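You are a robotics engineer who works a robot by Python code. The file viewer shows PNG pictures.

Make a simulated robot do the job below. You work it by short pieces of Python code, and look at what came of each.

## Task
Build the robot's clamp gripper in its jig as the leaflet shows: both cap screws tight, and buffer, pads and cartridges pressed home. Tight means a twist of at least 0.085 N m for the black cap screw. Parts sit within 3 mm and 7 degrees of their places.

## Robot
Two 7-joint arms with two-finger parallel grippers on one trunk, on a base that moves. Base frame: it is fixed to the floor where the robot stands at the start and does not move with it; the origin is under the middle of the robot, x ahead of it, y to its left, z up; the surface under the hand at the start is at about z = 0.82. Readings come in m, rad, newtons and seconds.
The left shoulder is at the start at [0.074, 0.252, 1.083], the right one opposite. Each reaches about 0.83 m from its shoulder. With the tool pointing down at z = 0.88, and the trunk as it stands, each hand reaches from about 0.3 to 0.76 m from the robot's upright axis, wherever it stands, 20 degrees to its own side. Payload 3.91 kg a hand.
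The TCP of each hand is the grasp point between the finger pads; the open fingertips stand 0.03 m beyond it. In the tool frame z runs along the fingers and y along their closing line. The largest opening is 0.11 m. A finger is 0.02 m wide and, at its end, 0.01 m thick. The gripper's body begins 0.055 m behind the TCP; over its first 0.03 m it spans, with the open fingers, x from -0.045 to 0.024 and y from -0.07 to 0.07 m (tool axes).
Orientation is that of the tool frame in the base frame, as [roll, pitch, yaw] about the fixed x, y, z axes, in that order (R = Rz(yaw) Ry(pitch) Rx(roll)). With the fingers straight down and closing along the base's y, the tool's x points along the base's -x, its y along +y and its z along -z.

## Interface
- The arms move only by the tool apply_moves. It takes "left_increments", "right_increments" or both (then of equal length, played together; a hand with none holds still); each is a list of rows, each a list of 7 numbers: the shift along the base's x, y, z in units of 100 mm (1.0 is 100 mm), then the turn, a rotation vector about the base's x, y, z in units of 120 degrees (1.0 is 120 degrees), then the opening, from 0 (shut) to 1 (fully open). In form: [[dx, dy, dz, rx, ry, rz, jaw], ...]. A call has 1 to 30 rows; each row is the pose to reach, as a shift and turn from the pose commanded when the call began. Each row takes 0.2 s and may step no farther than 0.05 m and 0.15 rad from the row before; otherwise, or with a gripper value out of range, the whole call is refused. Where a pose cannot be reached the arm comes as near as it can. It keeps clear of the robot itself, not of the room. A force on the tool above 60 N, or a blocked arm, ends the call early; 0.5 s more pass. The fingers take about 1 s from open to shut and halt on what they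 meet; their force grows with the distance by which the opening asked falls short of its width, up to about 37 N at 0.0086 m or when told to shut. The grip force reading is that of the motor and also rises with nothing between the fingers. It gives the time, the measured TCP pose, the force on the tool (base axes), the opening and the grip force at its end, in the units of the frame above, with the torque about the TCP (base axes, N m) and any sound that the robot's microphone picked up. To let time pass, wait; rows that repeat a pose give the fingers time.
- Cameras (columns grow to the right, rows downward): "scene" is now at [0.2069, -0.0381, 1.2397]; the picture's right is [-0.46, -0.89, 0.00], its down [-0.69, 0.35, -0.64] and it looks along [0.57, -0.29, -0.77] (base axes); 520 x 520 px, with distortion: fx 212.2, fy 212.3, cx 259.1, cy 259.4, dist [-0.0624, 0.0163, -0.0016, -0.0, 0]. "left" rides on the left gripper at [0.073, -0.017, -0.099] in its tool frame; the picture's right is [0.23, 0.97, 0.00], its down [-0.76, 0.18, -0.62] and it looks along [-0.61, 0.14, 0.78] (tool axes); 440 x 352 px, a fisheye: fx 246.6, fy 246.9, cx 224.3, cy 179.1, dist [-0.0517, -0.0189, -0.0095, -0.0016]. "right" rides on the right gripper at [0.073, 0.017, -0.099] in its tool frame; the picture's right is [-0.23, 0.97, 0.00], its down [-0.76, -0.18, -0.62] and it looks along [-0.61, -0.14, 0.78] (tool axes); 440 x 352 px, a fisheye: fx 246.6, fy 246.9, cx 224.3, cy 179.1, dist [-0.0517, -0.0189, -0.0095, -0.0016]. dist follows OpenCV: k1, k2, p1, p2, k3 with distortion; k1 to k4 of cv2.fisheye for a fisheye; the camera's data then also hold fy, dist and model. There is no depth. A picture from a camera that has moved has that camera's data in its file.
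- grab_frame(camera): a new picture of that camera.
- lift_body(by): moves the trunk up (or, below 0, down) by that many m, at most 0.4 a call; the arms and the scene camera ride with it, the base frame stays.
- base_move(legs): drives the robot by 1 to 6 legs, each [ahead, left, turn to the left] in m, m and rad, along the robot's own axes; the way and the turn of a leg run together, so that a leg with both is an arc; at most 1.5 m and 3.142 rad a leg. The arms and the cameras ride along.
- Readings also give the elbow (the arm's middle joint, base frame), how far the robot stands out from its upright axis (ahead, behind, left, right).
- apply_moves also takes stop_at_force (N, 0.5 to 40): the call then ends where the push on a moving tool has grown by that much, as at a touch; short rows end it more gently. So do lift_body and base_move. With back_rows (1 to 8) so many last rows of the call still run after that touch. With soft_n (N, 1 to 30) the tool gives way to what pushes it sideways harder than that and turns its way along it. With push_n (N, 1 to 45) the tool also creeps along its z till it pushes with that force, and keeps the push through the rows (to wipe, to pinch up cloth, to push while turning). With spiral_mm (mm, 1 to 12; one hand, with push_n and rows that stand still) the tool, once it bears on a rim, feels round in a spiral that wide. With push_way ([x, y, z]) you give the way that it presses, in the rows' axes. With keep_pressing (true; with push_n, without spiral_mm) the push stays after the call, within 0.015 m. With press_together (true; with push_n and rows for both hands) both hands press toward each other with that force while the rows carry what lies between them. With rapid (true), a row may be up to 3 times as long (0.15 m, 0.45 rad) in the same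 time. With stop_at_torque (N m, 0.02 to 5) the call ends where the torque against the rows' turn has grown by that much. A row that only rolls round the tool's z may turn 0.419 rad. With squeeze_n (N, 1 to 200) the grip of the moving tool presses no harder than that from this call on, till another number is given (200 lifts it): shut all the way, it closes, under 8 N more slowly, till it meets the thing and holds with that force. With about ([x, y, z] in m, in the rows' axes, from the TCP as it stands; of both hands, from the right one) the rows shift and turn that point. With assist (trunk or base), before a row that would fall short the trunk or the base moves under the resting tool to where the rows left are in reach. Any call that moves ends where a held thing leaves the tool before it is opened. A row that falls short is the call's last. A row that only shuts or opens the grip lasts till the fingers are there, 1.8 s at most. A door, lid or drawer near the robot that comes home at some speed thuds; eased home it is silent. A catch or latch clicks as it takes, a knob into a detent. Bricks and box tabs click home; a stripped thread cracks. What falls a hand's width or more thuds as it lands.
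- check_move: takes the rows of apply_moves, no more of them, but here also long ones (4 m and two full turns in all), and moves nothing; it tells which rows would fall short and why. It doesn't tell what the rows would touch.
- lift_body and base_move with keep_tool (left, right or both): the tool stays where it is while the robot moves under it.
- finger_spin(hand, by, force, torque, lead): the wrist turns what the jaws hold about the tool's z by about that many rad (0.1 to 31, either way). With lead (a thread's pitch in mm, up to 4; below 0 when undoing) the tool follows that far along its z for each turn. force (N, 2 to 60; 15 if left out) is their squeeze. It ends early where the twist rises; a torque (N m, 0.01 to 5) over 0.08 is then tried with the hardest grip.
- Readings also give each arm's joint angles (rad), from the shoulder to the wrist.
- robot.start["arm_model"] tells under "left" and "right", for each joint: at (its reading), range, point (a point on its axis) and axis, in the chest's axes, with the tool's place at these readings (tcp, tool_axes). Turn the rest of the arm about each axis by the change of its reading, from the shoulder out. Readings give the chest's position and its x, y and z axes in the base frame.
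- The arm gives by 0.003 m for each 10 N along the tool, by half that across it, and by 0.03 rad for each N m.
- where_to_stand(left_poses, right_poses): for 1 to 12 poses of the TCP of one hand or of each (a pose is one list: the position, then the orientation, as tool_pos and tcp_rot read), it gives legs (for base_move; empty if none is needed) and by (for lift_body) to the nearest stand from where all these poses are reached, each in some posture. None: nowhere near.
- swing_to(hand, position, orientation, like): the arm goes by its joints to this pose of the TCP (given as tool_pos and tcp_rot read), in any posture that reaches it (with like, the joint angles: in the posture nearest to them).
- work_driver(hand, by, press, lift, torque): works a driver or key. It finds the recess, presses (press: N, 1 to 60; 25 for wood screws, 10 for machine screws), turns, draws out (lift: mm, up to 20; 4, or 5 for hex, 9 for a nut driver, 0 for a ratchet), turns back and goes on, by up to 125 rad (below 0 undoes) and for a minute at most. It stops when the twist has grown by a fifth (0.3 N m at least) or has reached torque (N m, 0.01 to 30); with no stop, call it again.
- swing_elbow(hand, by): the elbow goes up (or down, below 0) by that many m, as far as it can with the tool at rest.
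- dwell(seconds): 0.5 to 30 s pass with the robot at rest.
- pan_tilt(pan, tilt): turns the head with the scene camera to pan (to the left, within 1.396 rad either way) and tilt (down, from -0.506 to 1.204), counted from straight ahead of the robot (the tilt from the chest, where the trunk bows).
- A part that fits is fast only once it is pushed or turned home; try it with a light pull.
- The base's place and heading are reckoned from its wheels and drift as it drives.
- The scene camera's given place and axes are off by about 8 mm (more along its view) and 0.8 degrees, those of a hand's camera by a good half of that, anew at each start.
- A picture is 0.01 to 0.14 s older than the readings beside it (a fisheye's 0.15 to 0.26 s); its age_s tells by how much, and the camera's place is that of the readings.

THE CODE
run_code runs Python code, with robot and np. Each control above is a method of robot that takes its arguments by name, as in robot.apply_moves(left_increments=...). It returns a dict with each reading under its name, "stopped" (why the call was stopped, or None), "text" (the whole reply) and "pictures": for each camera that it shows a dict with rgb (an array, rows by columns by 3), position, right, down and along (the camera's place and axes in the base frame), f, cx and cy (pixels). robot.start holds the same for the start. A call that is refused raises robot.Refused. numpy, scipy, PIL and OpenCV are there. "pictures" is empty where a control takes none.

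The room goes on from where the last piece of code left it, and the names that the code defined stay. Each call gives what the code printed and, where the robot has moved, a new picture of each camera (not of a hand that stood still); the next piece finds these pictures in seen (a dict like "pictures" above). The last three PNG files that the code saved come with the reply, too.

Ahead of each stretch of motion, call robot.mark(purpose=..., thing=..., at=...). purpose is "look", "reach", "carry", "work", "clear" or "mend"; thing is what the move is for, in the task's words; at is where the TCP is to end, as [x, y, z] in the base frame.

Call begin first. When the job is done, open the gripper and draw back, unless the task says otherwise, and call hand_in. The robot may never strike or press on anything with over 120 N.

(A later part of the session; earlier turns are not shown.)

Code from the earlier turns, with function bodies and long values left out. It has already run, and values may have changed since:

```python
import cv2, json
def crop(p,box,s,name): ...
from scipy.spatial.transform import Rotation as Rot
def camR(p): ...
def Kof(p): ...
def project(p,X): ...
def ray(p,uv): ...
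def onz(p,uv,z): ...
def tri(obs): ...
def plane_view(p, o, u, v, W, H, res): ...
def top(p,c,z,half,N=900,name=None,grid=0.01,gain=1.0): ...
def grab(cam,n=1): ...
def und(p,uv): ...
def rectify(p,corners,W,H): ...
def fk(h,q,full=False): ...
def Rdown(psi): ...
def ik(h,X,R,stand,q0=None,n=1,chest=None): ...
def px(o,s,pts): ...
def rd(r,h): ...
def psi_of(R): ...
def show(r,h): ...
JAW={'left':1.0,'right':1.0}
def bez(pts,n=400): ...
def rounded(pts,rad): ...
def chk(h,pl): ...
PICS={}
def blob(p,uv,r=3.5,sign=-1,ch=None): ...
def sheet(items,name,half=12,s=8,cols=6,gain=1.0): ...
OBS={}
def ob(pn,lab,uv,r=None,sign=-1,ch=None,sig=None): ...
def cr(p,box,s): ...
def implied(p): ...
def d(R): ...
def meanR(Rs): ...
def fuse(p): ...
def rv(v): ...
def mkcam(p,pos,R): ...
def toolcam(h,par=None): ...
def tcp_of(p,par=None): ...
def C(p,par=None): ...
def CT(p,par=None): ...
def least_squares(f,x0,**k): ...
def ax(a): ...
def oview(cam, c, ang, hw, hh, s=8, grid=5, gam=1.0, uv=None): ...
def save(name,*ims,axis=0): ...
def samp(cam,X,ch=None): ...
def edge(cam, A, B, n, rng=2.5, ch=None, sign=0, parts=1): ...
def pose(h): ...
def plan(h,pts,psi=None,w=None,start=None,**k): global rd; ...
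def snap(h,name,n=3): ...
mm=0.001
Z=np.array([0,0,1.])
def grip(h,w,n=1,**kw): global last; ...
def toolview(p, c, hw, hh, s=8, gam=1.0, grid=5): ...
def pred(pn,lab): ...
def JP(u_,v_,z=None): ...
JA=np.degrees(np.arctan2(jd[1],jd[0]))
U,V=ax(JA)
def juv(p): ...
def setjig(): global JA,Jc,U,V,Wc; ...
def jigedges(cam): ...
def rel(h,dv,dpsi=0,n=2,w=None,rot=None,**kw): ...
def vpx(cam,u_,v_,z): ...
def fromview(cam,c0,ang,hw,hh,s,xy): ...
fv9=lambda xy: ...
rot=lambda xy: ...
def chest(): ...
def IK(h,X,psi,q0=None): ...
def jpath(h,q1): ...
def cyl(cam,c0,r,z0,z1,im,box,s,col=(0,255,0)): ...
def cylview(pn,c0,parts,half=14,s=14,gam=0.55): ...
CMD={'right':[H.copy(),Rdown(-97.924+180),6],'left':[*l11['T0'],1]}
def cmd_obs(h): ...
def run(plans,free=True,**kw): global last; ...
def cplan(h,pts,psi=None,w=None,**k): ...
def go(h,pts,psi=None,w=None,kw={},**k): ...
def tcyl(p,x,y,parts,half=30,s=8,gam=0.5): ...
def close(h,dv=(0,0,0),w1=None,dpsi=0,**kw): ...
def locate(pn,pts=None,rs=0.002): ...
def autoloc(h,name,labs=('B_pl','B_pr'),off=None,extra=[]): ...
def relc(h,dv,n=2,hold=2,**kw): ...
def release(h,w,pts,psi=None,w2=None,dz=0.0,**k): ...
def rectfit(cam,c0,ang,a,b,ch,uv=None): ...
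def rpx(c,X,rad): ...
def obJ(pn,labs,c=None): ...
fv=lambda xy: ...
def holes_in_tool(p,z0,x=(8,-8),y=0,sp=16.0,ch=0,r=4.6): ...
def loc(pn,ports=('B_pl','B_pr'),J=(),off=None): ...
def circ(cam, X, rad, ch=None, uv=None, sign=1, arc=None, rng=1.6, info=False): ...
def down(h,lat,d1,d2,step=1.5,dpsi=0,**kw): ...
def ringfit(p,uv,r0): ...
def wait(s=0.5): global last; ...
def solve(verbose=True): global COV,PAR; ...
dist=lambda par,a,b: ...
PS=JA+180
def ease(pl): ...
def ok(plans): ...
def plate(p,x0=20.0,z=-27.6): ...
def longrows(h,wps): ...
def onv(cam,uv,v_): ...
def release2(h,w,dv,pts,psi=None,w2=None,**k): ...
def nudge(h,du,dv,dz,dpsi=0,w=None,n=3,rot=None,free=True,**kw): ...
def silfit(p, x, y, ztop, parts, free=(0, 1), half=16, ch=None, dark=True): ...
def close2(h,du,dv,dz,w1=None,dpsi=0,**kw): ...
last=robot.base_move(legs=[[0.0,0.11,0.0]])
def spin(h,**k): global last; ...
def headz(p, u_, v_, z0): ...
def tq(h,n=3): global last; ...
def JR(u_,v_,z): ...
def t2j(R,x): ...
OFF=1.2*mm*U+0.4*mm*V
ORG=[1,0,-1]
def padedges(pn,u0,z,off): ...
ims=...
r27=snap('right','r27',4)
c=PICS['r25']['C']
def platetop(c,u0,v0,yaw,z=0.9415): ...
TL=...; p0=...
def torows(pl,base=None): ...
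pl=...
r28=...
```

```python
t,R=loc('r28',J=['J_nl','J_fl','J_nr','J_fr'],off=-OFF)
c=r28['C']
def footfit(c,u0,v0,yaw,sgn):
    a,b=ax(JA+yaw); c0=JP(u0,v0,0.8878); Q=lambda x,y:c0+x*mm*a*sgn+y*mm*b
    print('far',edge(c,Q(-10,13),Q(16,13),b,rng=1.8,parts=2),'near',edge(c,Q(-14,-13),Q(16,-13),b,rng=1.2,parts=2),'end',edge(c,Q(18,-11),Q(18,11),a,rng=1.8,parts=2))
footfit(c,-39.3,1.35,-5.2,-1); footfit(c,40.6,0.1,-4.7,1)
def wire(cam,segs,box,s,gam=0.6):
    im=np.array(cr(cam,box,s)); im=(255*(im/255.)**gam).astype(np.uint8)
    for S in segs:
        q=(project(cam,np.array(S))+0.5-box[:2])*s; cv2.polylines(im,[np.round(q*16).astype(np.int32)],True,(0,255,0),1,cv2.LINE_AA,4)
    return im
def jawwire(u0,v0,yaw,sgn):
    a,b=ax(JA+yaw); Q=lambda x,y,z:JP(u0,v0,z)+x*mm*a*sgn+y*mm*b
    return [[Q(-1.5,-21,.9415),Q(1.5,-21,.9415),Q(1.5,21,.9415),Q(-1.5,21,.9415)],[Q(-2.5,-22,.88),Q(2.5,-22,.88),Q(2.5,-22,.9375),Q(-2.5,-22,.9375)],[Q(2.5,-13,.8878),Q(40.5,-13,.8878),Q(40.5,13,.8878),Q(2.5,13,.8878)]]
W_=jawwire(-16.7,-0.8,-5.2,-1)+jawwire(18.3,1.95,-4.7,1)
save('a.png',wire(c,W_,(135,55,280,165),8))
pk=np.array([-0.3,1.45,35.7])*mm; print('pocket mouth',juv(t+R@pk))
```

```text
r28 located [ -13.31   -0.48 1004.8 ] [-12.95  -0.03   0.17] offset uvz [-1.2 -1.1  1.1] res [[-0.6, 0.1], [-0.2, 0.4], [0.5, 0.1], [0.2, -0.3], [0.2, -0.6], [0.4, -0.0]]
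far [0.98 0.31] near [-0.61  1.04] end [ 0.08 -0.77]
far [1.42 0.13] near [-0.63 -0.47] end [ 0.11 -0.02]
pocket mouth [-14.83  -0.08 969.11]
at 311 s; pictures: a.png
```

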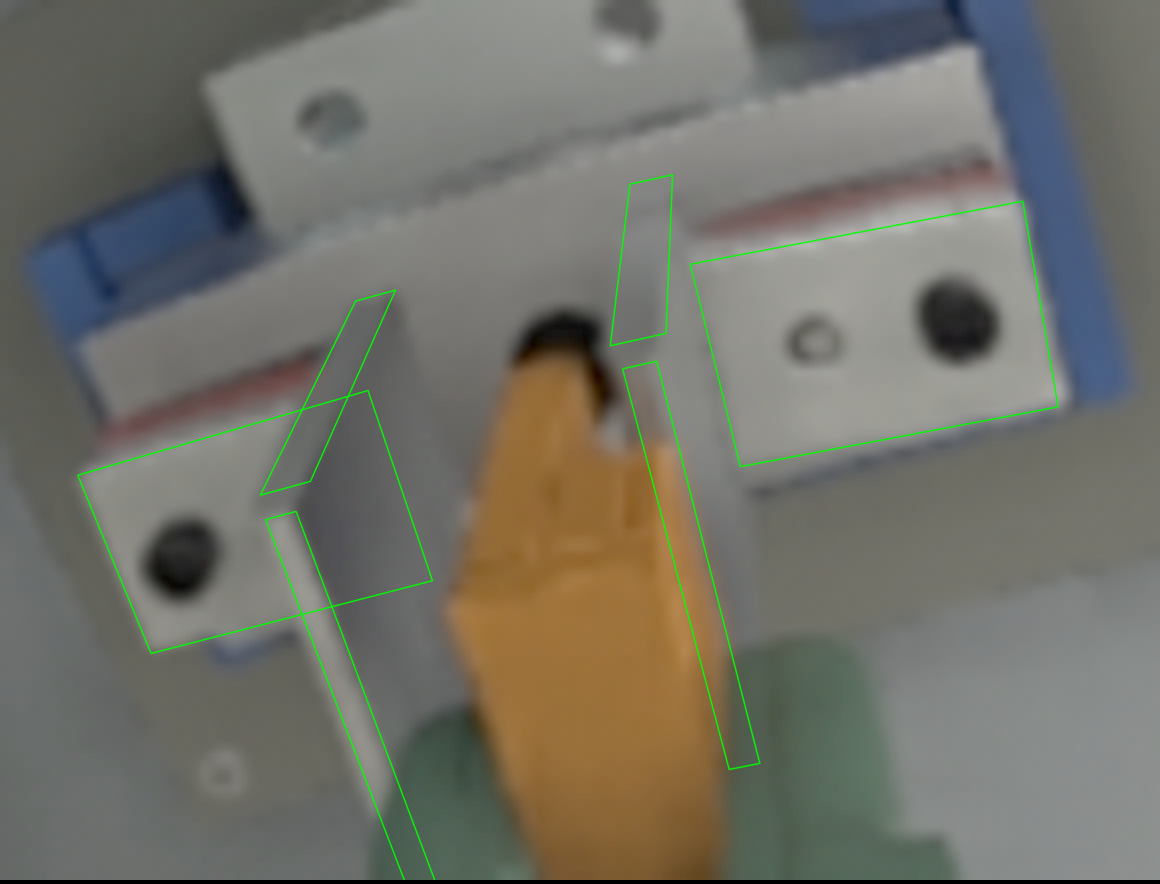

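```python
def slide(h,knots,zs,dpsi=0,**kw):
    # knots: (depth,du,dv) in mm; zs: depths of the rows
    K=np.array(knots,float); pl=[]
    for z in zs:
        pl.append(((np.interp(z,K[:,0],K[:,1])*U+np.interp(z,K[:,0],K[:,2])*V-z*Z)*mm,Rot.from_euler('z',dpsi*min(1,z/10),degrees=True),JAW[h]))
    return run({h:pl},free=False,**kw)
slide('right',[(0,0,0),(8,-0.8,-0.4),(19,-2.1,-0.5),(50,-2.1,-0.5)],[2,6,10,14,18,21,24]+list(np.arange(26,45.1,1.9)),dpsi=-0.2,stop_at_force=6); wait()
r29=snap('right','r29',4); s29=snap('scene','s29'); t,R=loc('r29',J=['J_nl','J_fl','J_nr','J_fr'],off=-OFF); print('pocket mouth',juv(t+R@pk))
save('a.png',wire(r29['C'],W_,(125,45,290,205),6)); crop(s29,(210,230,330,355),8,'b.png')
```

```text
right t 314.7 pos [ 0.5387 -0.2686  0.9624] psi -13.27 tilt [-0.12 -0.24] F [-3.0, -0.1, -0.3] T [-0.1, 0.08, 0.04] w 0.014 ff 37.4 q [ 2.28  0.07 -1.56  1.54  1.74 -1.6   1.57] stopped: stopped in row 18 (right hand): the force on the tool changed by as much as was asked; the commanded pose now lies on the row's line, as far along as the tool got
   > right joints allow a turn about the tool's z of: [1.396, -4.538]
   > heard: snap
   > stopped in row 18 (right hand): the force on the tool changed by as much as was asked; the commanded pose now lies on the row's line, as far along as the tool got
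    right at [-13.99  -1.63 962.78] [-13.37  -0.13  -0.22] err [0. 0. 0.]
mean F [0.11, 0.05, 0.57] [-2.83, -0.32, 0.41]
r29 fused [ 0.5387 -0.2691  0.9628] [-13.37  -0.13  -0.22] fk [ 0.5384 -0.2696  0.9638] [-13.33  -0.05  -0.28]
r29 located [-16.84  -3.8  967.65] [-13.56   0.23  -0.69] offset uvz [-2.8 -2.2  4.9] res [[-0.4, -0.0], [0.7, -0.0], [-0.1, 0.2], [-0.2, -1.8], [2.2, -1.4], [-2.6, 3.8]]
pocket mouth [-17.84  -3.16 931.94]
at 315 s; pictures: scene, right, a.png, b.png
```

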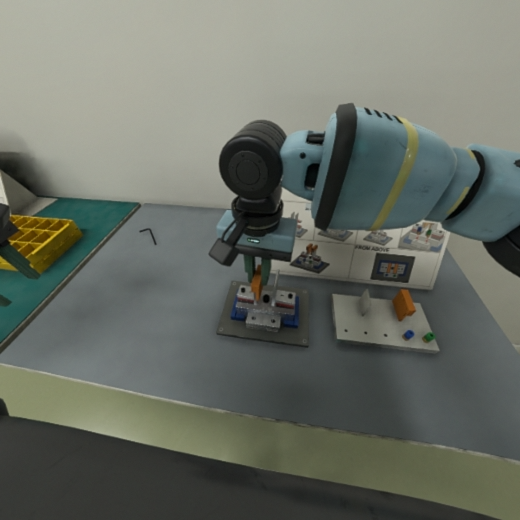

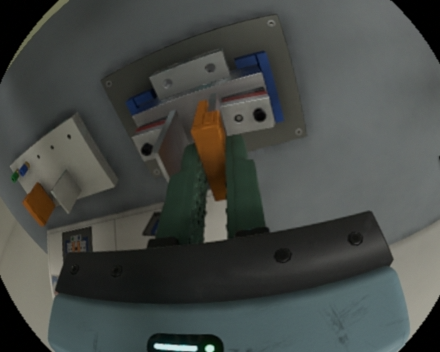

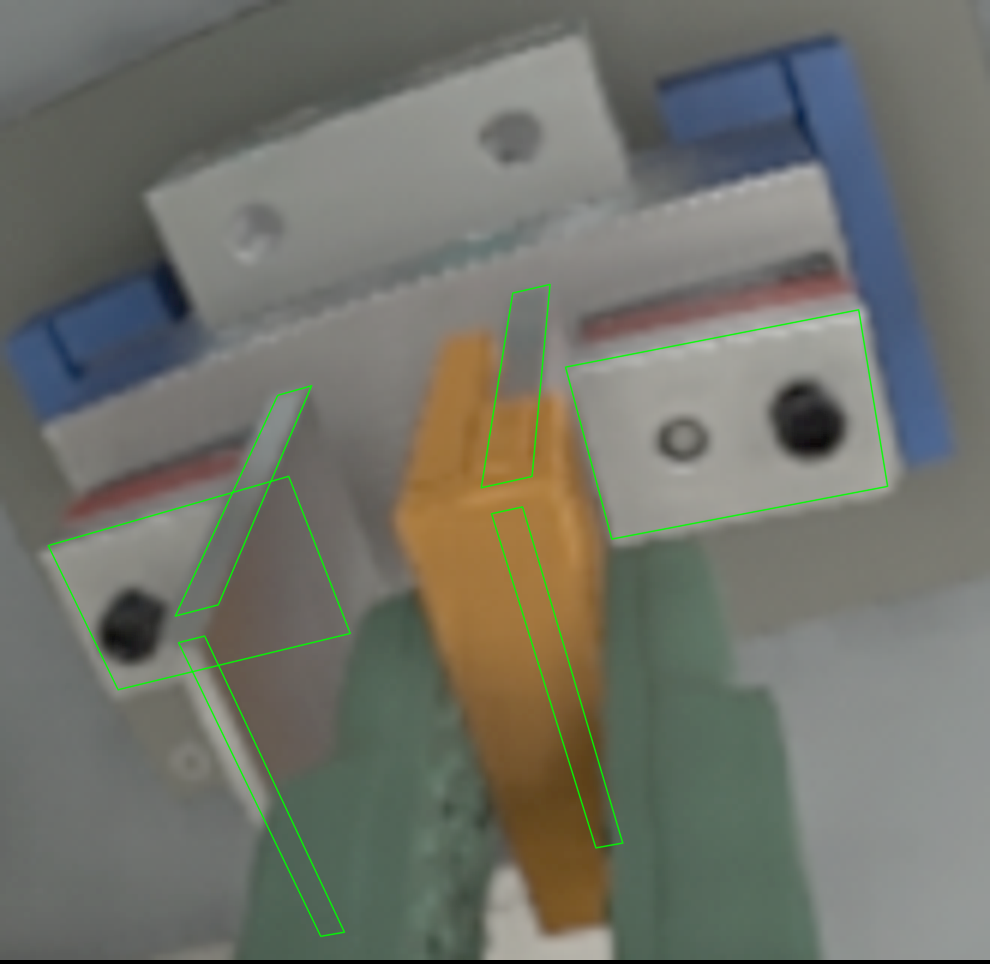

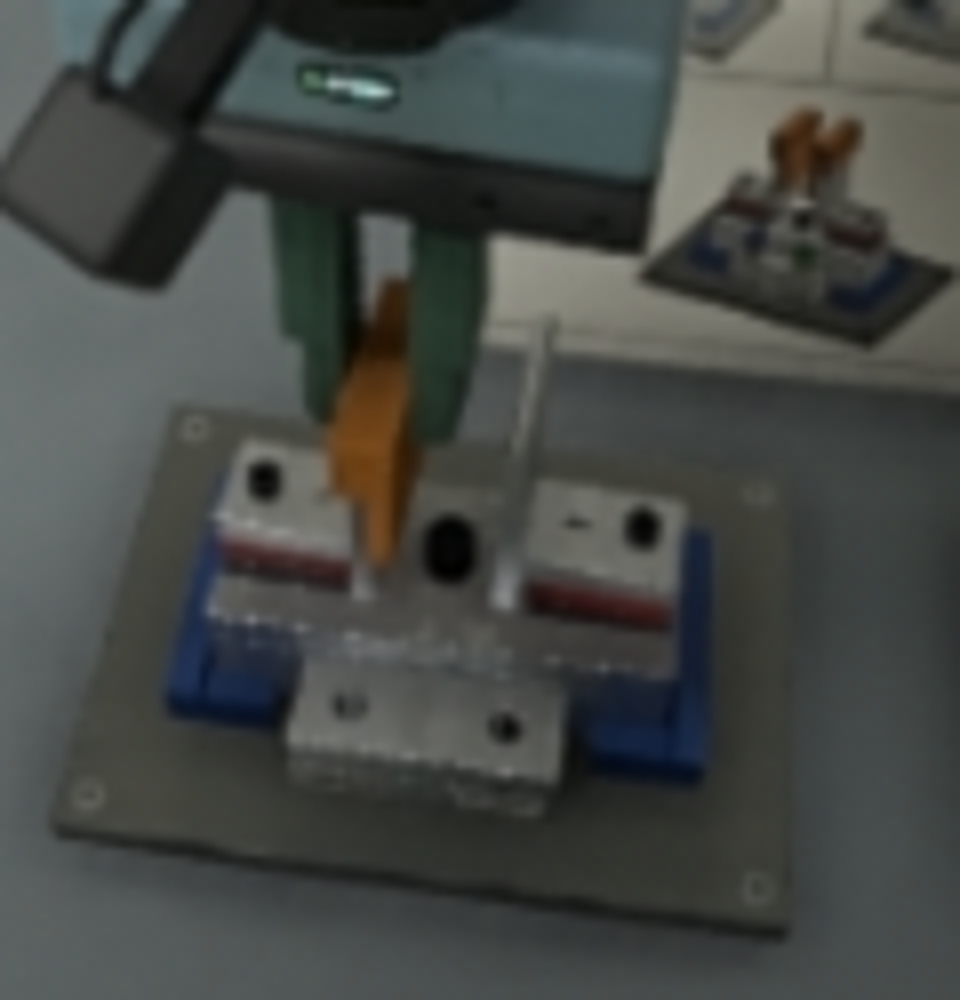

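```python
robot.mark(purpose='work',thing='pad',at=CMD['right'][0].tolist())
relc('right',-6*mm*Z-0.3*mm*V,3,0)
relc('right',7.2*mm*Z,3,0)
```

```text
right t 316.1 pos [ 0.5384 -0.2685  0.9623] psi -13.33 tilt [ 0.06 -0.23] F [-2.2, -0.2, 13.5] T [-0.18, 0.15, 0.07] w 0.014 ff 36.8 q [ 2.28  0.07 -1.56  1.54  1.74 -1.6   1.58] stopped: None
   > right joints allow a turn about the tool's z of: [1.396, -4.538]
    right at [-14.7   -1.87 962.84] [-13.32   0.06  -0.13]
right t 316.9 pos [ 0.5388 -0.2686  0.9624] psi -13.33 tilt [-0.03 -0.14] F [-2.3, 0.3, -1.8] T [-0.04, 0.1, 0.07] w 0.014 ff 36.6 q [ 2.28  0.07 -1.56  1.54  1.74 -1.61  1.57] stopped: None
   > right joints allow a turn about the tool's z of: [1.396, -4.538]
    right at [-14.52  -1.5  963.08] [-13.33  -0.08  -0.16]
at 317 s; pictures: scene
```

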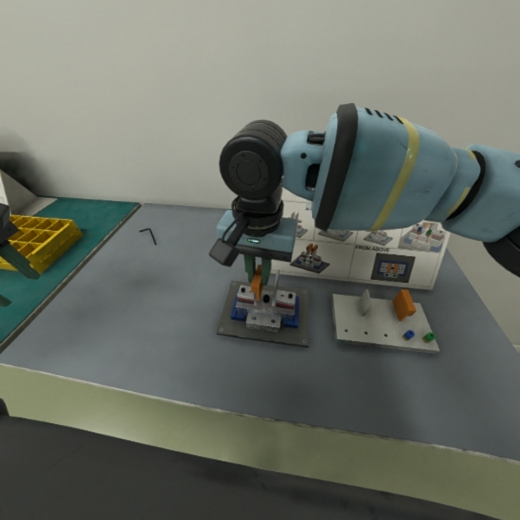

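```python
z0=pose('right')[0][2]
relc('right',1.1*mm*Z-0.2*mm*V,1,0)
held=pose('right')[0][2]-z0<0.0008 and last['right_contact_force'][2]<-2.8
print(held)
if held:
    p0=CMD['right'][0].copy()
    robot.mark(purpose='clear',thing='pad',at=[p0[0],p0[1],1.0])
    pl=ease(release2('right',0.021,-1.5*mm*Z,[[p0[0],p0[1],0.995],JR(5,0,1.002)],PS-90-3,0.026,v=0.016,rad=0.012,wspan=(0.6,1)))
    run({'right':pl}); wait(); r30=snap('right','r30',6); s30b=snap('scene','s30b')
    robot.mark(purpose='reach',thing='pad',at=JR(288.2,27.3,0.9015).tolist())
    pl=ease(cplan('right',[JR(100,10,1.0),JR(288.2,27.3,0.96),JR(288.2,27.3,0.925)],PS-90,0.028,v=0.035,rad=0.025))
    if ok({'right':pl}):
        run({'right':pl}); wait(); r31=snap('right','r31',5)
        padedges('r31',288,0.8855,OFF)
        save('a.png',oview(C('r31'),JR(288,27.3,0.8855),JA,50,60,7,gam=0.6))
    crop(r30,(100,0,340,240),4,'b.png')
```

```text
right t 317.6 pos [ 0.5391 -0.2691  0.967 ] psi -13.56 tilt [0.06 0.02] F [-0.6, -0.9, 0.0] T [0.0, 0.03, 0.02] w 0.014 ff 37.5 q [ 2.28  0.07 -1.55  1.54  1.74 -1.61  1.58] stopped: None
   > right joints allow a turn about the tool's z of: [1.396, -4.538]
   > heard: pop
    right at [-13.8   -1.28 966.96] [-13.49   0.06   0.05]
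False
at 318 s; pictures: scene, right
```

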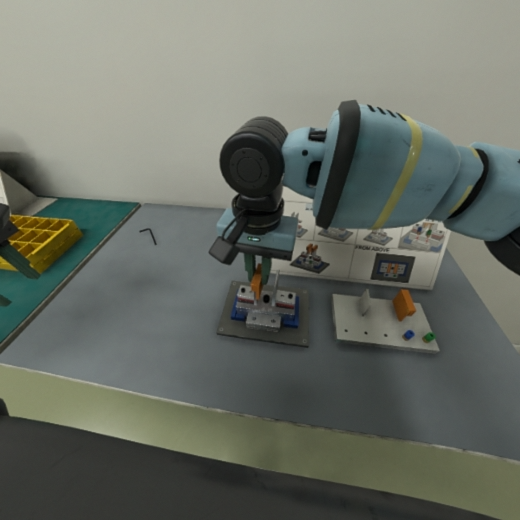

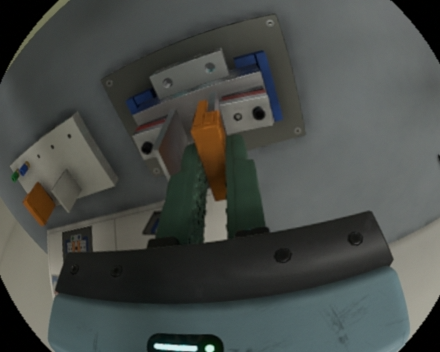

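```python
p0=CMD['right'][0].copy(); print(juv(p0))
robot.mark(purpose='mend',thing='pad',at=[p0[0],p0[1],0.9628])
nudge('right',-0.2,-0.3,14,n=4)
slide('right',[(0,0,0),(50,0,0)],list(np.arange(1.8,21.7,1.8)),stop_at_force=8); wait()
```

```text
[-13.99  -2.13 965.08]
right t 318.6 pos [ 0.54   -0.2683  0.9808] psi -13.56 tilt [0.06 0.02] F [-0.5, -0.2, 0.4] T [-0.01, -0.01, 0.01] w 0.014 ff 36.9 q [ 2.3   0.07 -1.53  1.53  1.75 -1.63  1.57] stopped: None
   > right joints allow a turn about the tool's z of: [1.396, -4.538]
    right at [-14.61  -0.69 981.21] [-13.52   0.09   0.02] err [-0.2  0.9  1.1]
right t 321.6 pos [ 0.5392 -0.2689  0.963 ] psi -13.50 tilt [ 0.08 -0.17] F [-0.6, -1.6, -0.4] T [-0.08, 0.05, 0.03] w 0.014 ff 37.2 q [ 2.27  0.07 -1.55  1.55  1.73 -1.61  1.58] stopped: stopped in row 12 (right hand): the force on the tool changed by as much as was asked; the commanded pose now lies on the row's line, as far along as the tool got
   > right joints allow a turn about the tool's z of: [1.396, -4.538]
   > heard: snap
   > stopped in row 12 (right hand): the force on the tool changed by as much as was asked; the commanded pose now lies on the row's line, as far along as the tool got
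    right at [-13.87  -1.55 963.18] [-13.46   0.05  -0.19] err [0. 0. 0.]
mean F [0.03, -0.27, -0.27] [-0.34, -2.66, 0.31]
at 322 s; pictures: scene, right
```

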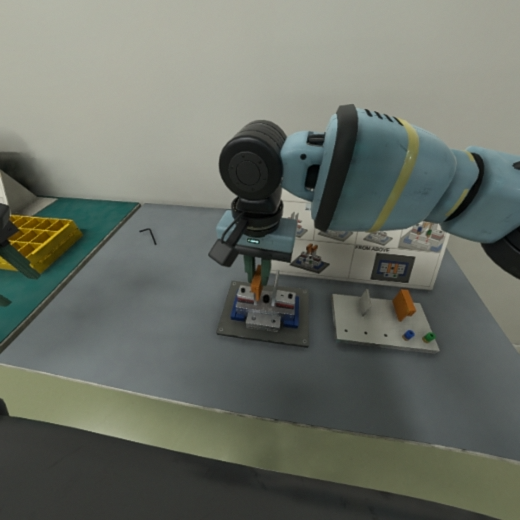

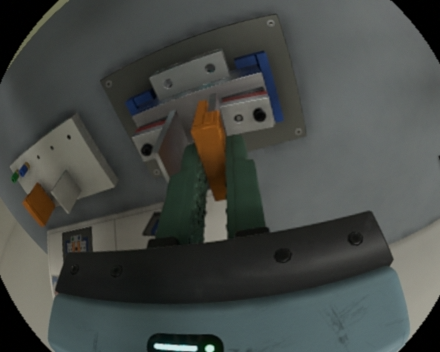

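```python
robot.mark(purpose='work',thing='pad',at=CMD['right'][0].tolist())
relc('right',-6*mm*Z+0.5*mm*U,3,0)
relc('right',6.6*mm*Z,3,0); wait()
```

```text
right t 322.8 pos [ 0.5392 -0.2689  0.963 ] psi -13.50 tilt [ 0.09 -0.12] F [-0.1, -0.2, 11.4] T [-0.18, 0.12, 0.03] w 0.014 ff 37.1 q [ 2.27  0.07 -1.55  1.55  1.72 -1.61  1.58] stopped: None
   > right joints allow a turn about the tool's z of: [1.396, -4.538]
    right at [-13.87  -1.61 963.14] [-13.45   0.09  -0.13]
right t 323.6 pos [ 0.5392 -0.2689  0.963 ] psi -13.38 tilt [ 0.09 -0.12] F [-0.1, -0.5, -2.8] T [-0.06, -0.01, -0.01] w 0.014 ff 37.3 q [ 2.27  0.07 -1.54  1.55  1.72 -1.61  1.58] stopped: None
   > right joints allow a turn about the tool's z of: [1.396, -4.538]
    right at [-13.87  -1.56 963.15] [-13.39   0.05  -0.14]
mean F [0.25, -0.01, -0.3] [0.08, 0.05, -2.63]
at 324 s; pictures: scene
```

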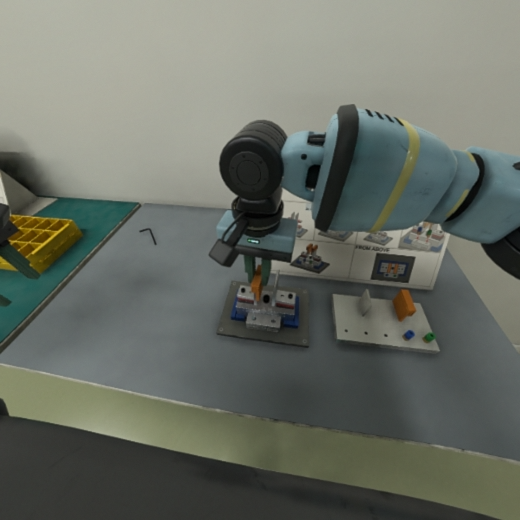

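```python
p0=CMD['right'][0].copy()
robot.mark(purpose='reach',thing='pad',at=JR(288.2,27.3,0.9015).tolist())
pl=ease(release2('right',0.021,-1.8*mm*Z,[[p0[0],p0[1],1.002],JR(90,10,1.002),JR(288.2,27.3,0.96),JR(288.2,27.3,0.925)],PS-90,0.028,v=0.028,rad=0.018,wspan=(0.3,1),turn=(0.2,0.9)))
print([juv(p0+a).round().tolist() for a,b,c in pl])
if ok({'right':pl}):
    run({'right':pl}); wait(); r31=snap('right','r31',5); s31=snap('scene','s31')
    padedges('r31',288,0.8855,OFF)
    save('a.png',oview(C('r31'),JR(288,27.3,0.8855),JA,50,70,7,gam=0.6)); crop(s31,(210,230,330,355),8,'b.png')
```

```text
[[-13.0, -2.0, 962.0], [-13.0, -2.0, 962.0], [-13.0, -2.0, 974.0], [-10.0, -1.0, 996.0], [15.0, 2.0, 1002.0], [42.0, 5.0, 1002.0], [70.0, 8.0, 1002.0], [97.0, 11.0, 1000.0], [124.0, 13.0, 995.0], [151.0, 16.0, 989.0], [178.0, 18.0, 984.0], [204.0, 20.0, 978.0], [231.0, 23.0, 972.0], [258.0, 25.0, 967.0], [284.0, 27.0, 958.0], [289.0, 28.0, 937.0], [289.0, 28.0, 927.0], [289.0, 28.0, 925.0]]
18 every row is in reach
right t 328.2 pos [ 0.5278 -0.5724  0.9262] psi -8.06 tilt [0.16 0.3 ] F [0.1, -1.0, 0.5] T [0.02, -0.01, 0.03] w 0.027 ff 0.1 q [ 2.16  0.9  -1.53  1.92  1.62 -1.62  1.03] stopped: None
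   > right joints allow a turn about the tool's z of: [1.92, -4.014]
    right at [288.41  29.48 925.2 ] [-7.96  0.15  0.32] err [-0.5  0.9  0.1]
mean F [0.22, -0.14, 0.02] [-0.24, -0.15, 0.03]
r31 fused [ 0.5275 -0.5728  0.9252] [-7.97  0.16  0.31] fk [ 0.5262 -0.5722  0.9263] [-8.01  0.22  0.25]
r31 cam [ 266.  -49. 1022.] u- [278.79 279.7 ] u+ [295.97 295.97] v- 2.42 v+ 53.56
at 329 s; pictures: scene, right, a.png, b.png
```

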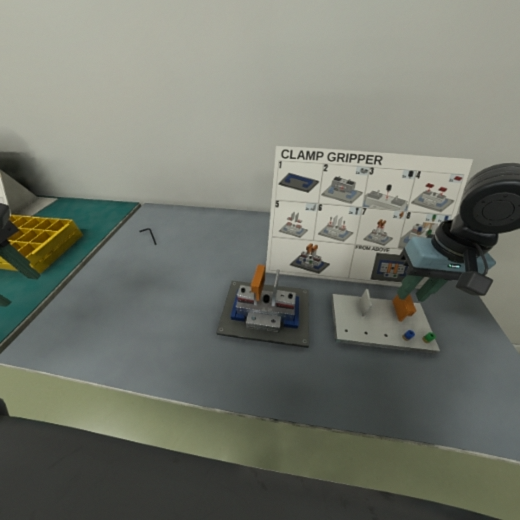

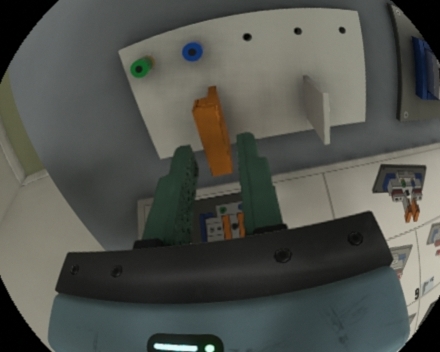

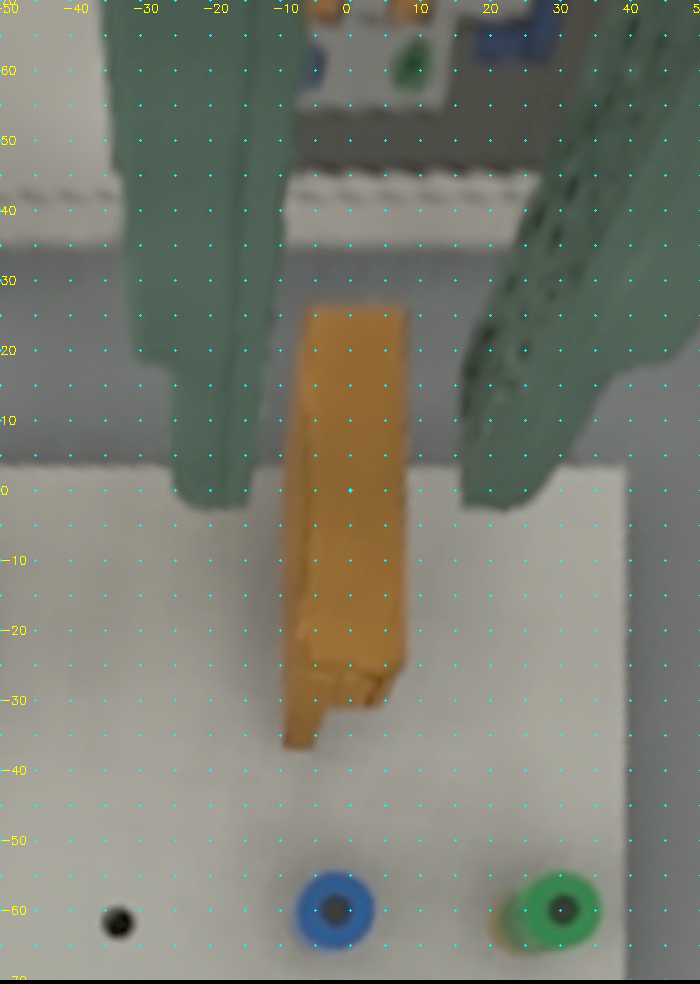

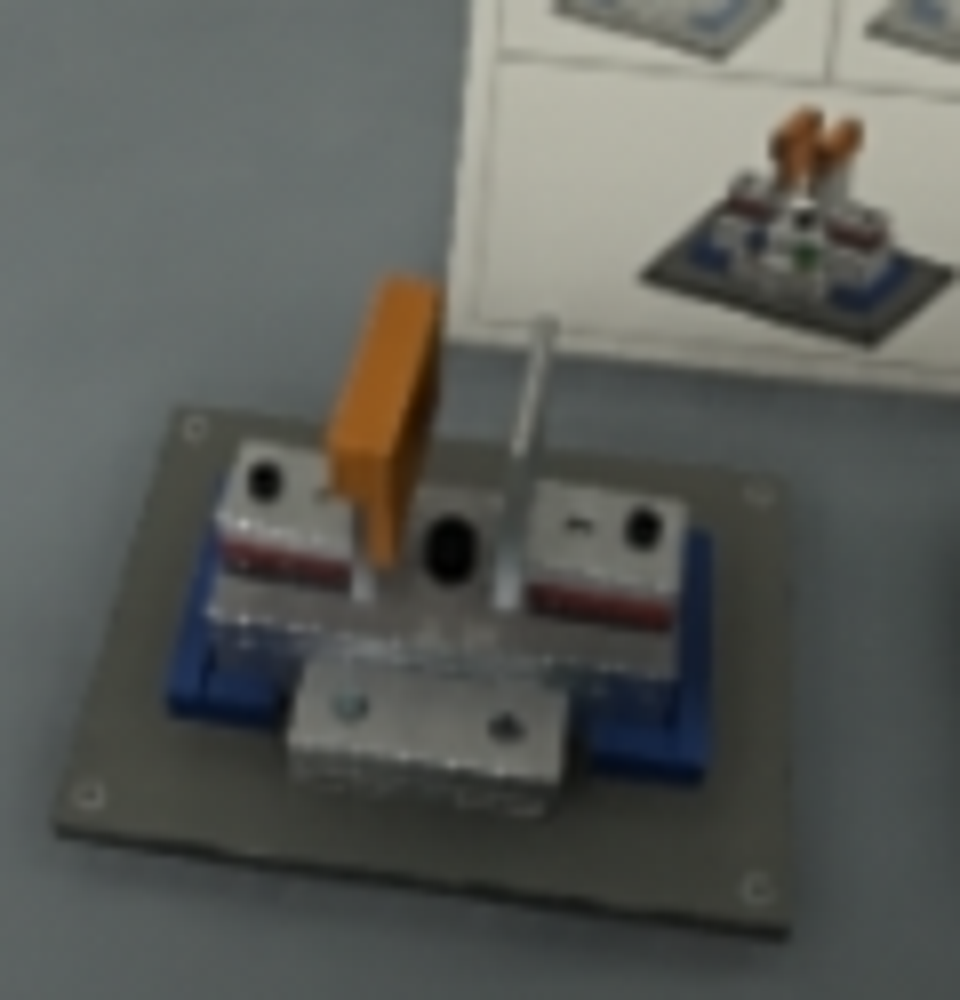

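```python
t,R=r31['T0']; fix=Rot.from_matrix(Rdown(PS-90)@R.T).as_rotvec()*0.7
nudge('right',1.6,-1.0,-23.2,n=5,rot=fix,w=0.024)
close('right'); r32=snap('right','r32',4)
if 0.011<last['right_gripper_width']<0.016:
    aR,bR=ax(JA-4.7); TR=JP(19.7,1.65,1.006)-(2.05+1.2)*mm*aR
    robot.mark(purpose='carry',thing='pad',at=[TR[0],TR[1],0.964])
    p0=CMD['right'][0].copy()
    pl=ease(cplan('right',[[p0[0],p0[1],0.975],JR(100,10,1.018),[TR[0],TR[1],1.018],TR],PS-90-4.7,v=0.025,rad=0.025,turn=(0.2,0.9)))
    if ok({'right':pl}):
        run({'right':pl}); wait(); r33=snap('right','r33',6); s33=snap('scene','s33')
        t,R=loc('r33',J=['J_nl','J_fl','J_nr'],off=-OFF)
        save('a.png',wire(r33['C'],W_,(135,55,280,165),8)); crop(s33,(210,230,330,355),8,'b.png')
        zt=r32['T0'][0][2]-0.8855; print(zt)
        save('c.png',*[toolview(p,[0,0,zt],40,20,10,gam=0.6) for p in (r32,r33)])
```

```text
right t 330.1 pos [ 0.5251 -0.5743  0.9022] psi -8.06 tilt [0.15 0.24] F [-0.2, 0.2, 0.4] T [-0.01, -0.03, 0.01] w 0.0239 ff 0.0 q [ 2.14  0.9  -1.58  1.93  1.59 -1.57  1.03] stopped: None
   > right joints allow a turn about the tool's z of: [1.92, -4.014]
    right at [290.02  27.89 901.65] [-8.01  0.13  0.25] err [-0.3  0.2 -0.2]
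right t 330.6 pos [ 0.5251 -0.5743  0.9023] psi -8.06 tilt [0.15 0.24] F [0.0, -0.3, 0.5] T [0.01, 0.0, 0.0] w 0.0137 ff 36.8 q [ 2.14  0.9  -1.58  1.93  1.59 -1.57  1.03] stopped: None
   > left_mean force: [-0.14, 0.25, -0.25]
   > right_mean force: [0.18, 0.32, 0.16]
   > right joints allow a turn about the tool's z of: [1.92, -4.014]
    right at [289.97  27.88 901.75] [-8.01  0.13  0.25]
r32 fused [ 0.5257 -0.5742  0.9018] [-8.01  0.13  0.25] fk [ 0.5242 -0.5729  0.9024] [-7.96  0.15  0.13]
17 every row is in reach
right t 334.4 pos [ 0.5366 -0.298   1.0056] psi -12.75 tilt [-0.14 -0.12] F [-0.9, 0.0, 0.2] T [-0.02, 0.02, 0.0] w 0.0137 ff 36.8 q [ 2.32  0.15 -1.49  1.58  1.79 -1.68  1.54] stopped: None
   > right joints allow a turn about the tool's z of: [1.745, -4.538]
    right at [  15.58    0.43 1005.58] [-12.75  -0.18  -0.07] err [-0.7 -1.1 -0.3]
mean F [0.07, -0.34, -0.15] [-0.1, 0.12, -0.23]
r33 fused [ 0.5365 -0.2989  1.0057] [-12.74  -0.18  -0.  ] fk [ 0.5355 -0.2972  1.0058] [-12.67  -0.17  -0.14]
r33 located [  14.65   -0.55 1006.92] [-12.77  -0.19   0.14] offset uvz [-1.2 -0.9  1.2] res [[-0.5, 0.4], [-0.3, 0.2], [0.5, -0.0], [0.4, -0.4], [0.4, -0.6]]
0.01625356566898417
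at 335 s; pictures: scene, right, a.png, b.png, c.png
```

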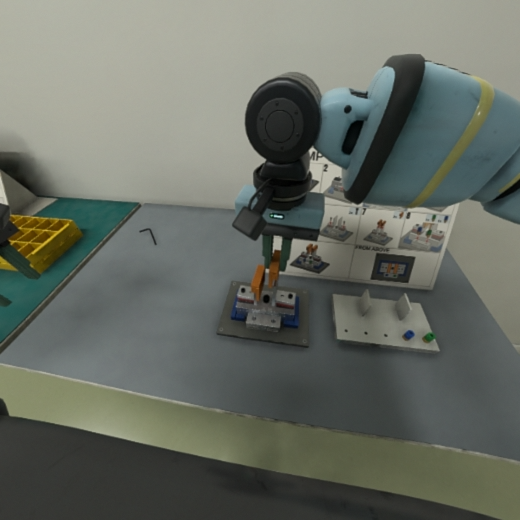

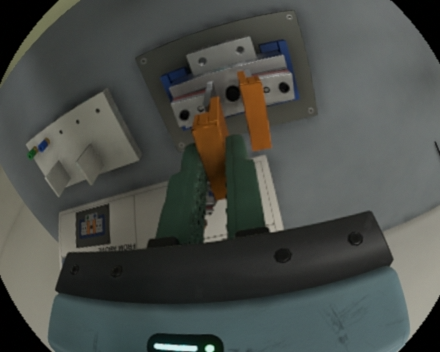

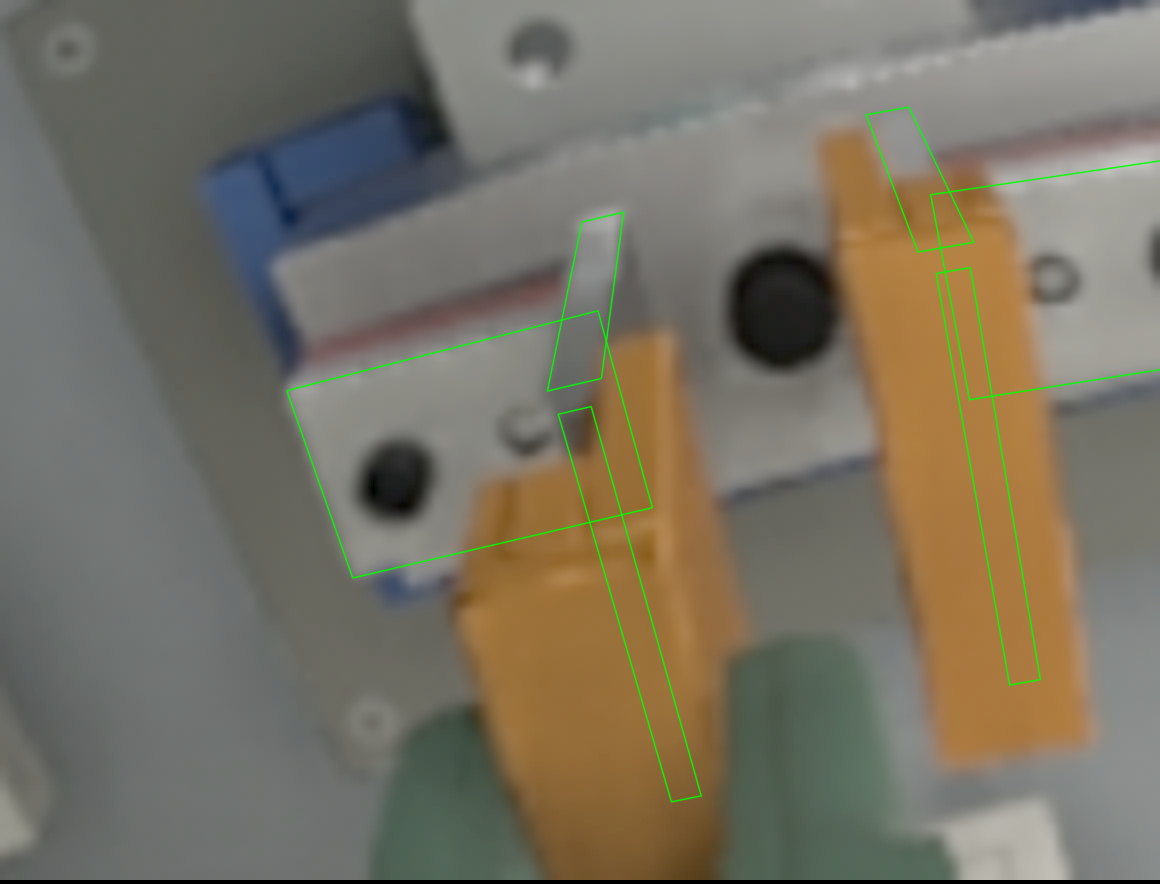

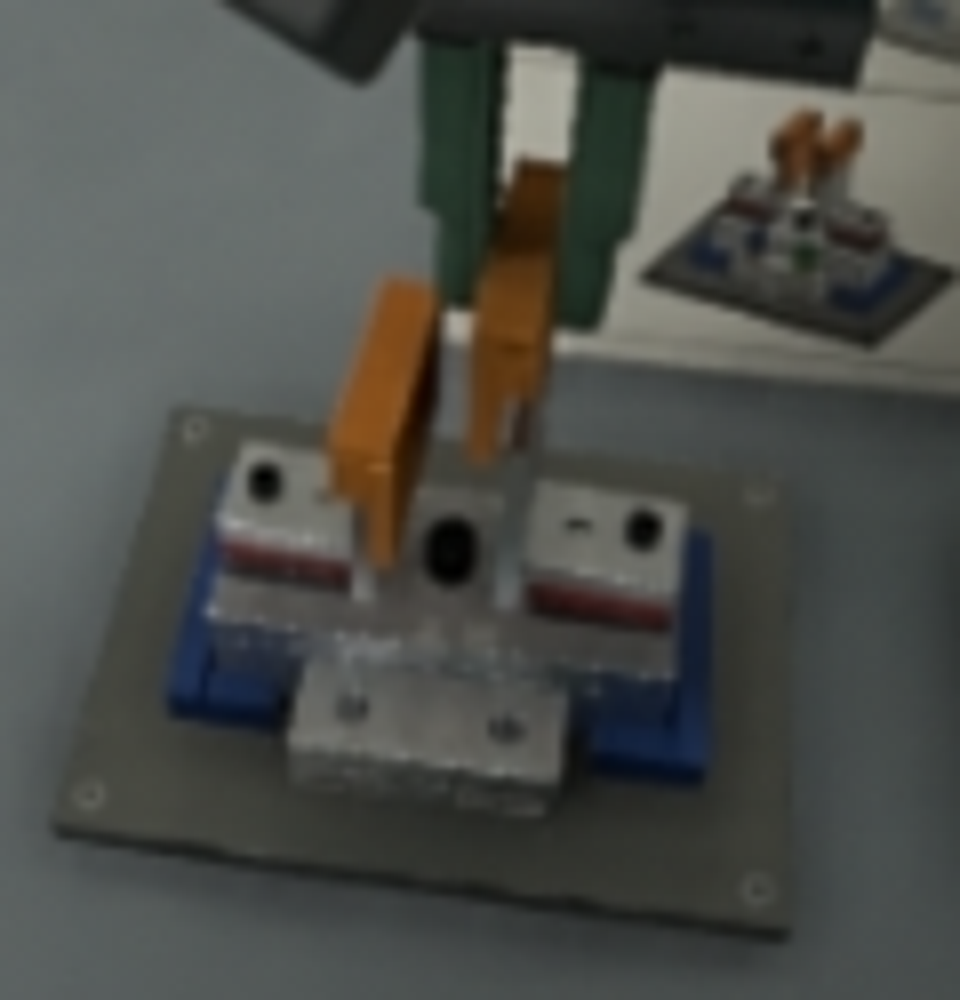

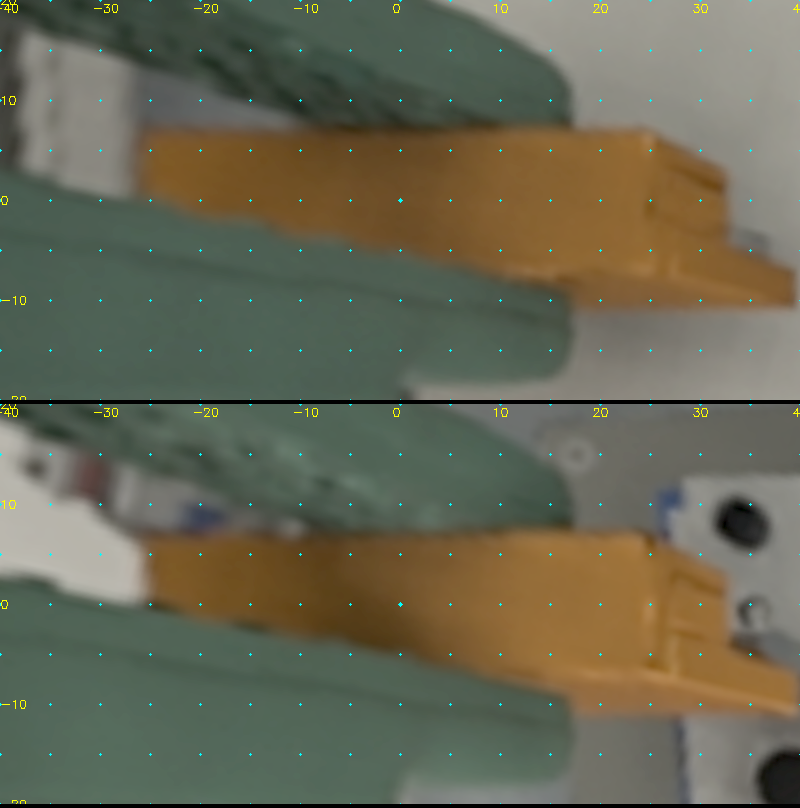

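```python
c=r33['C']; a,b=ax(JA-5.2); c0=JP(-15.0,-1.0,0.9472); Q=lambda x,y:c0+x*mm*a+y*mm*b
e_=[edge(c,Q(-7,-20),Q(-7,22),a,ch=ORG,parts=2),edge(c,Q(-5,25.5),Q(5,25.5),b,ch=ORG),edge(c,Q(-5,-25.5),Q(5,-25.5),b,ch=0,rng=1.5)]; print(e_)
pk=np.array([-0.3,-1.95,36.3])*mm; m_=juv(t+R@pk); print('pocket mouth',m_)
du,dv=18.4-m_[0],1.5-m_[1]; print(du,dv)
slide('right',[(0,0,0),(8,du-1.1,dv*0.8),(20,du,dv),(50,du,dv)],[2,6,10,14,18,22,25]+list(np.arange(27.2,47,1.9)),stop_at_force=7); wait()
r34=snap('right','r34',4); s34=snap('scene','s34')
crop(r34,(100,20,330,220),4,'a.png'); crop(s34,(210,230,330,355),8,'b.png')
```

```text
[array([-0.14, -0.16]), np.float64(0.14), np.float64(-0.68)]
pocket mouth [ 16.55  -0.55 970.62]
1.8499999999999979 2.05
right t 337.5 pos [ 0.5401 -0.3014  0.9801] psi -12.75 tilt [-0.23  0.02] F [1.2, -0.4, 1.9] T [0.0, 0.0, 0.0] w 0.0137 ff 37.5 q [ 2.28  0.16 -1.52  1.6   1.74 -1.65  1.54] stopped: stopped in row 11 (right hand): the force on the tool changed by as much as was asked; the commanded pose now lies on the row's line, as far along as the tool got
   > right joints allow a turn about the tool's z of: [1.92, -4.538]
   > stopped in row 11 (right hand): the force on the tool changed by as much as was asked; the commanded pose now lies on the row's line, as far along as the tool got
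    right at [ 17.89   3.56 979.8 ] [-12.75  -0.21  -0.01] err [0. 0. 0.]
mean F [-0.12, 0.27, 0.18] [0.19, -0.25, 0.4]
r34 fused [ 0.5394 -0.3014  0.9798] [-12.74  -0.21  -0.01] fk [ 0.5385 -0.2998  0.9805] [-12.7   -0.17  -0.03]
at 338 s; pictures: scene, right, a.png, b.png
```

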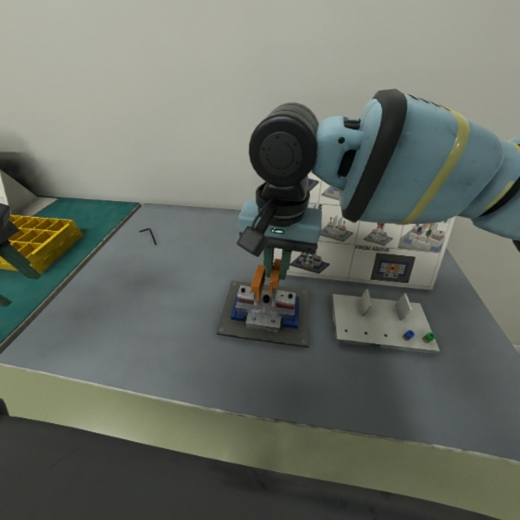

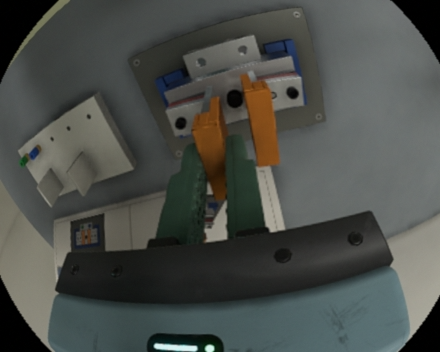

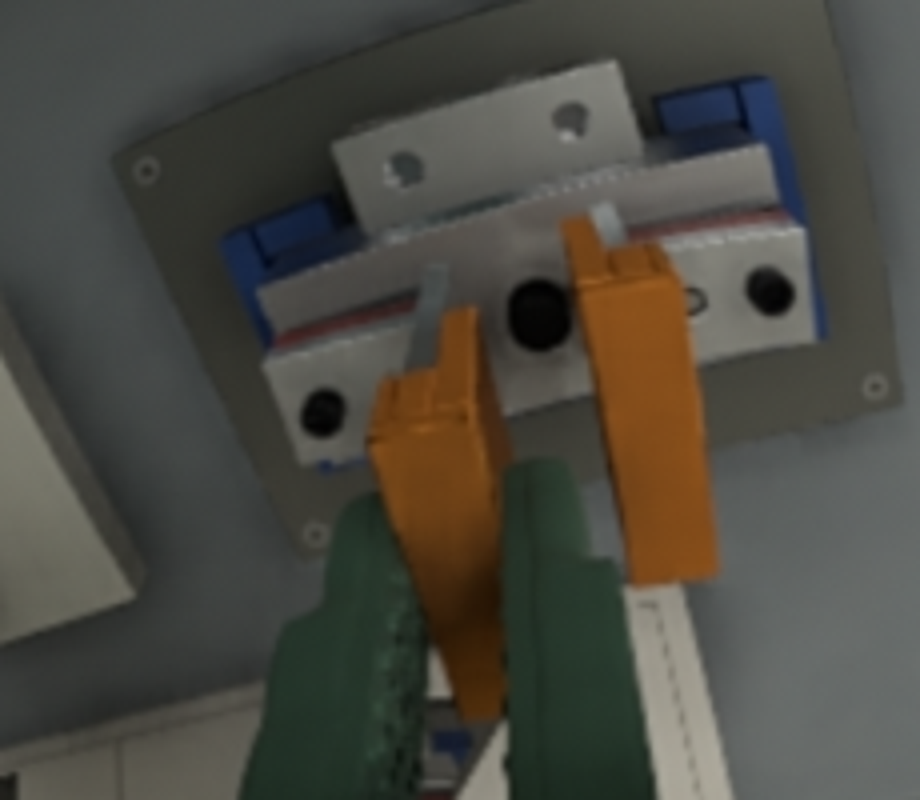

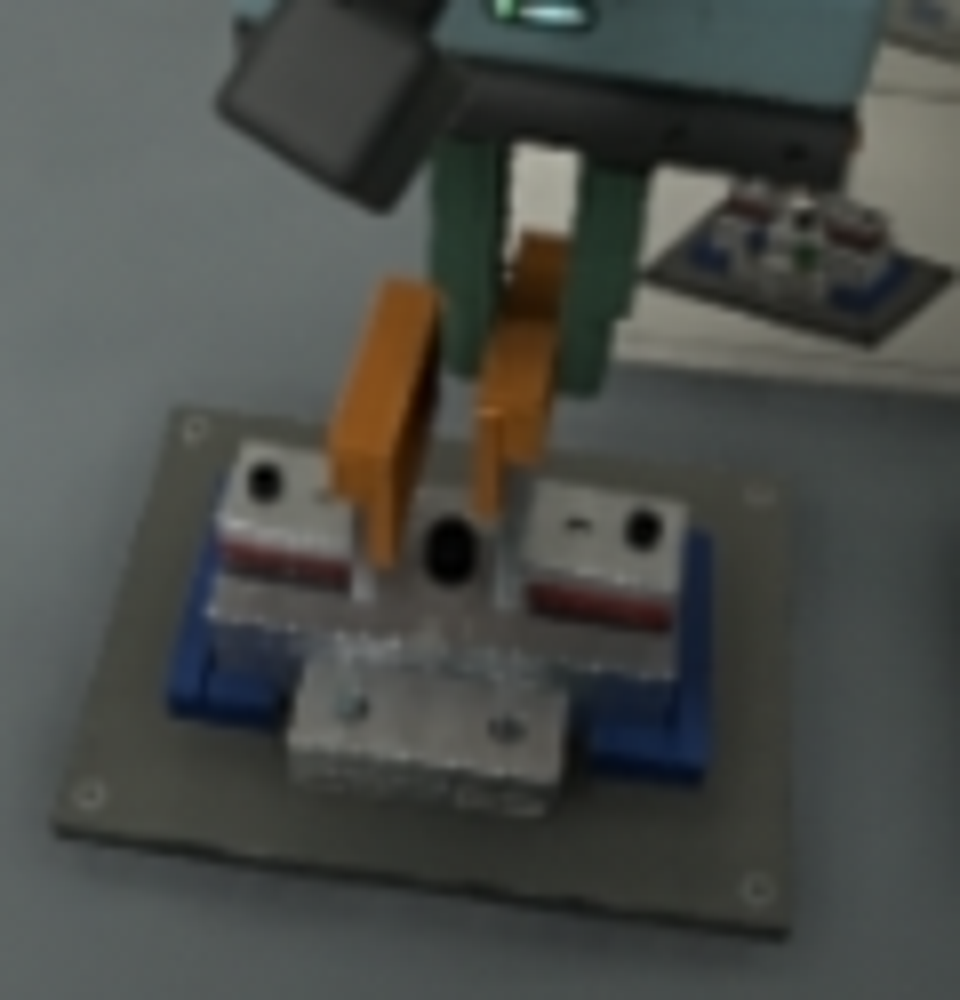

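```python
t,R=loc('r34',J=['J_nl','J_fl','J_nr'],off=-OFF); c=r34['C']
print([edge(c,Q(-7,-20),Q(-7,22),a,ch=ORG,parts=2),edge(c,Q(-5,25.5),Q(5,25.5),b,ch=ORG),edge(c,Q(-5,-25.5),Q(5,-25.5),b,ch=0,rng=1.5)])
print('pocket mouth',juv(t+R@pk))
ct=CT(r34); X=lambda x,y:np.array([x,y,16.3])*mm
print('in hand',edge(ct,X(-25.8,-6),X(-25.8,-1),[1,0,0],ch=ORG),edge(CT(r33),X(-25.8,-6),X(-25.8,-1),[1,0,0],ch=ORG),edge(ct,X(-24,-7.2),X(-12,-7.2),[0,1,0],ch=ORG),edge(ct,X(18,-7.2),X(24,-7.2),[0,1,0],ch=ORG))
for l in ['J_fr']: del OBS[('r29',l)]
t9,R9=locate('r29'); print('pad1 seated mouth',juv(t9+R9@(np.array([-0.3,1.45,35.7])*mm)))
save('a.png',wire(c,W_,(150,60,295,175),8))
```

```text
r34 located [ 16.34   2.78 980.1 ] [-12.73  -0.24   0.14] offset uvz [-1.5 -0.8  0.3] res [[-0.3, 0.4], [-0.5, 0.2], [0.5, 0.1], [0.4, -0.6], [0.4, -0.6]]
[array([-0.27, -0.09]), np.float64(-0.4), np.float64(-1.07)]
pocket mouth [ 18.24   2.76 943.8 ]
in hand -0.27 0.3 0.32 0.1
r29 located [-15.52  -2.34 963.93] [-13.41  -0.15  -0.06] offset uvz [-1.5 -0.7  1.2] res [[-0.5, 0.2], [-0.2, 0.4], [0.5, 0.2], [0.4, -0.4], [0.4, -0.8]]
pad1 seated mouth [-16.89  -1.99 928.22]
at 338 s; pictures: a.png
```

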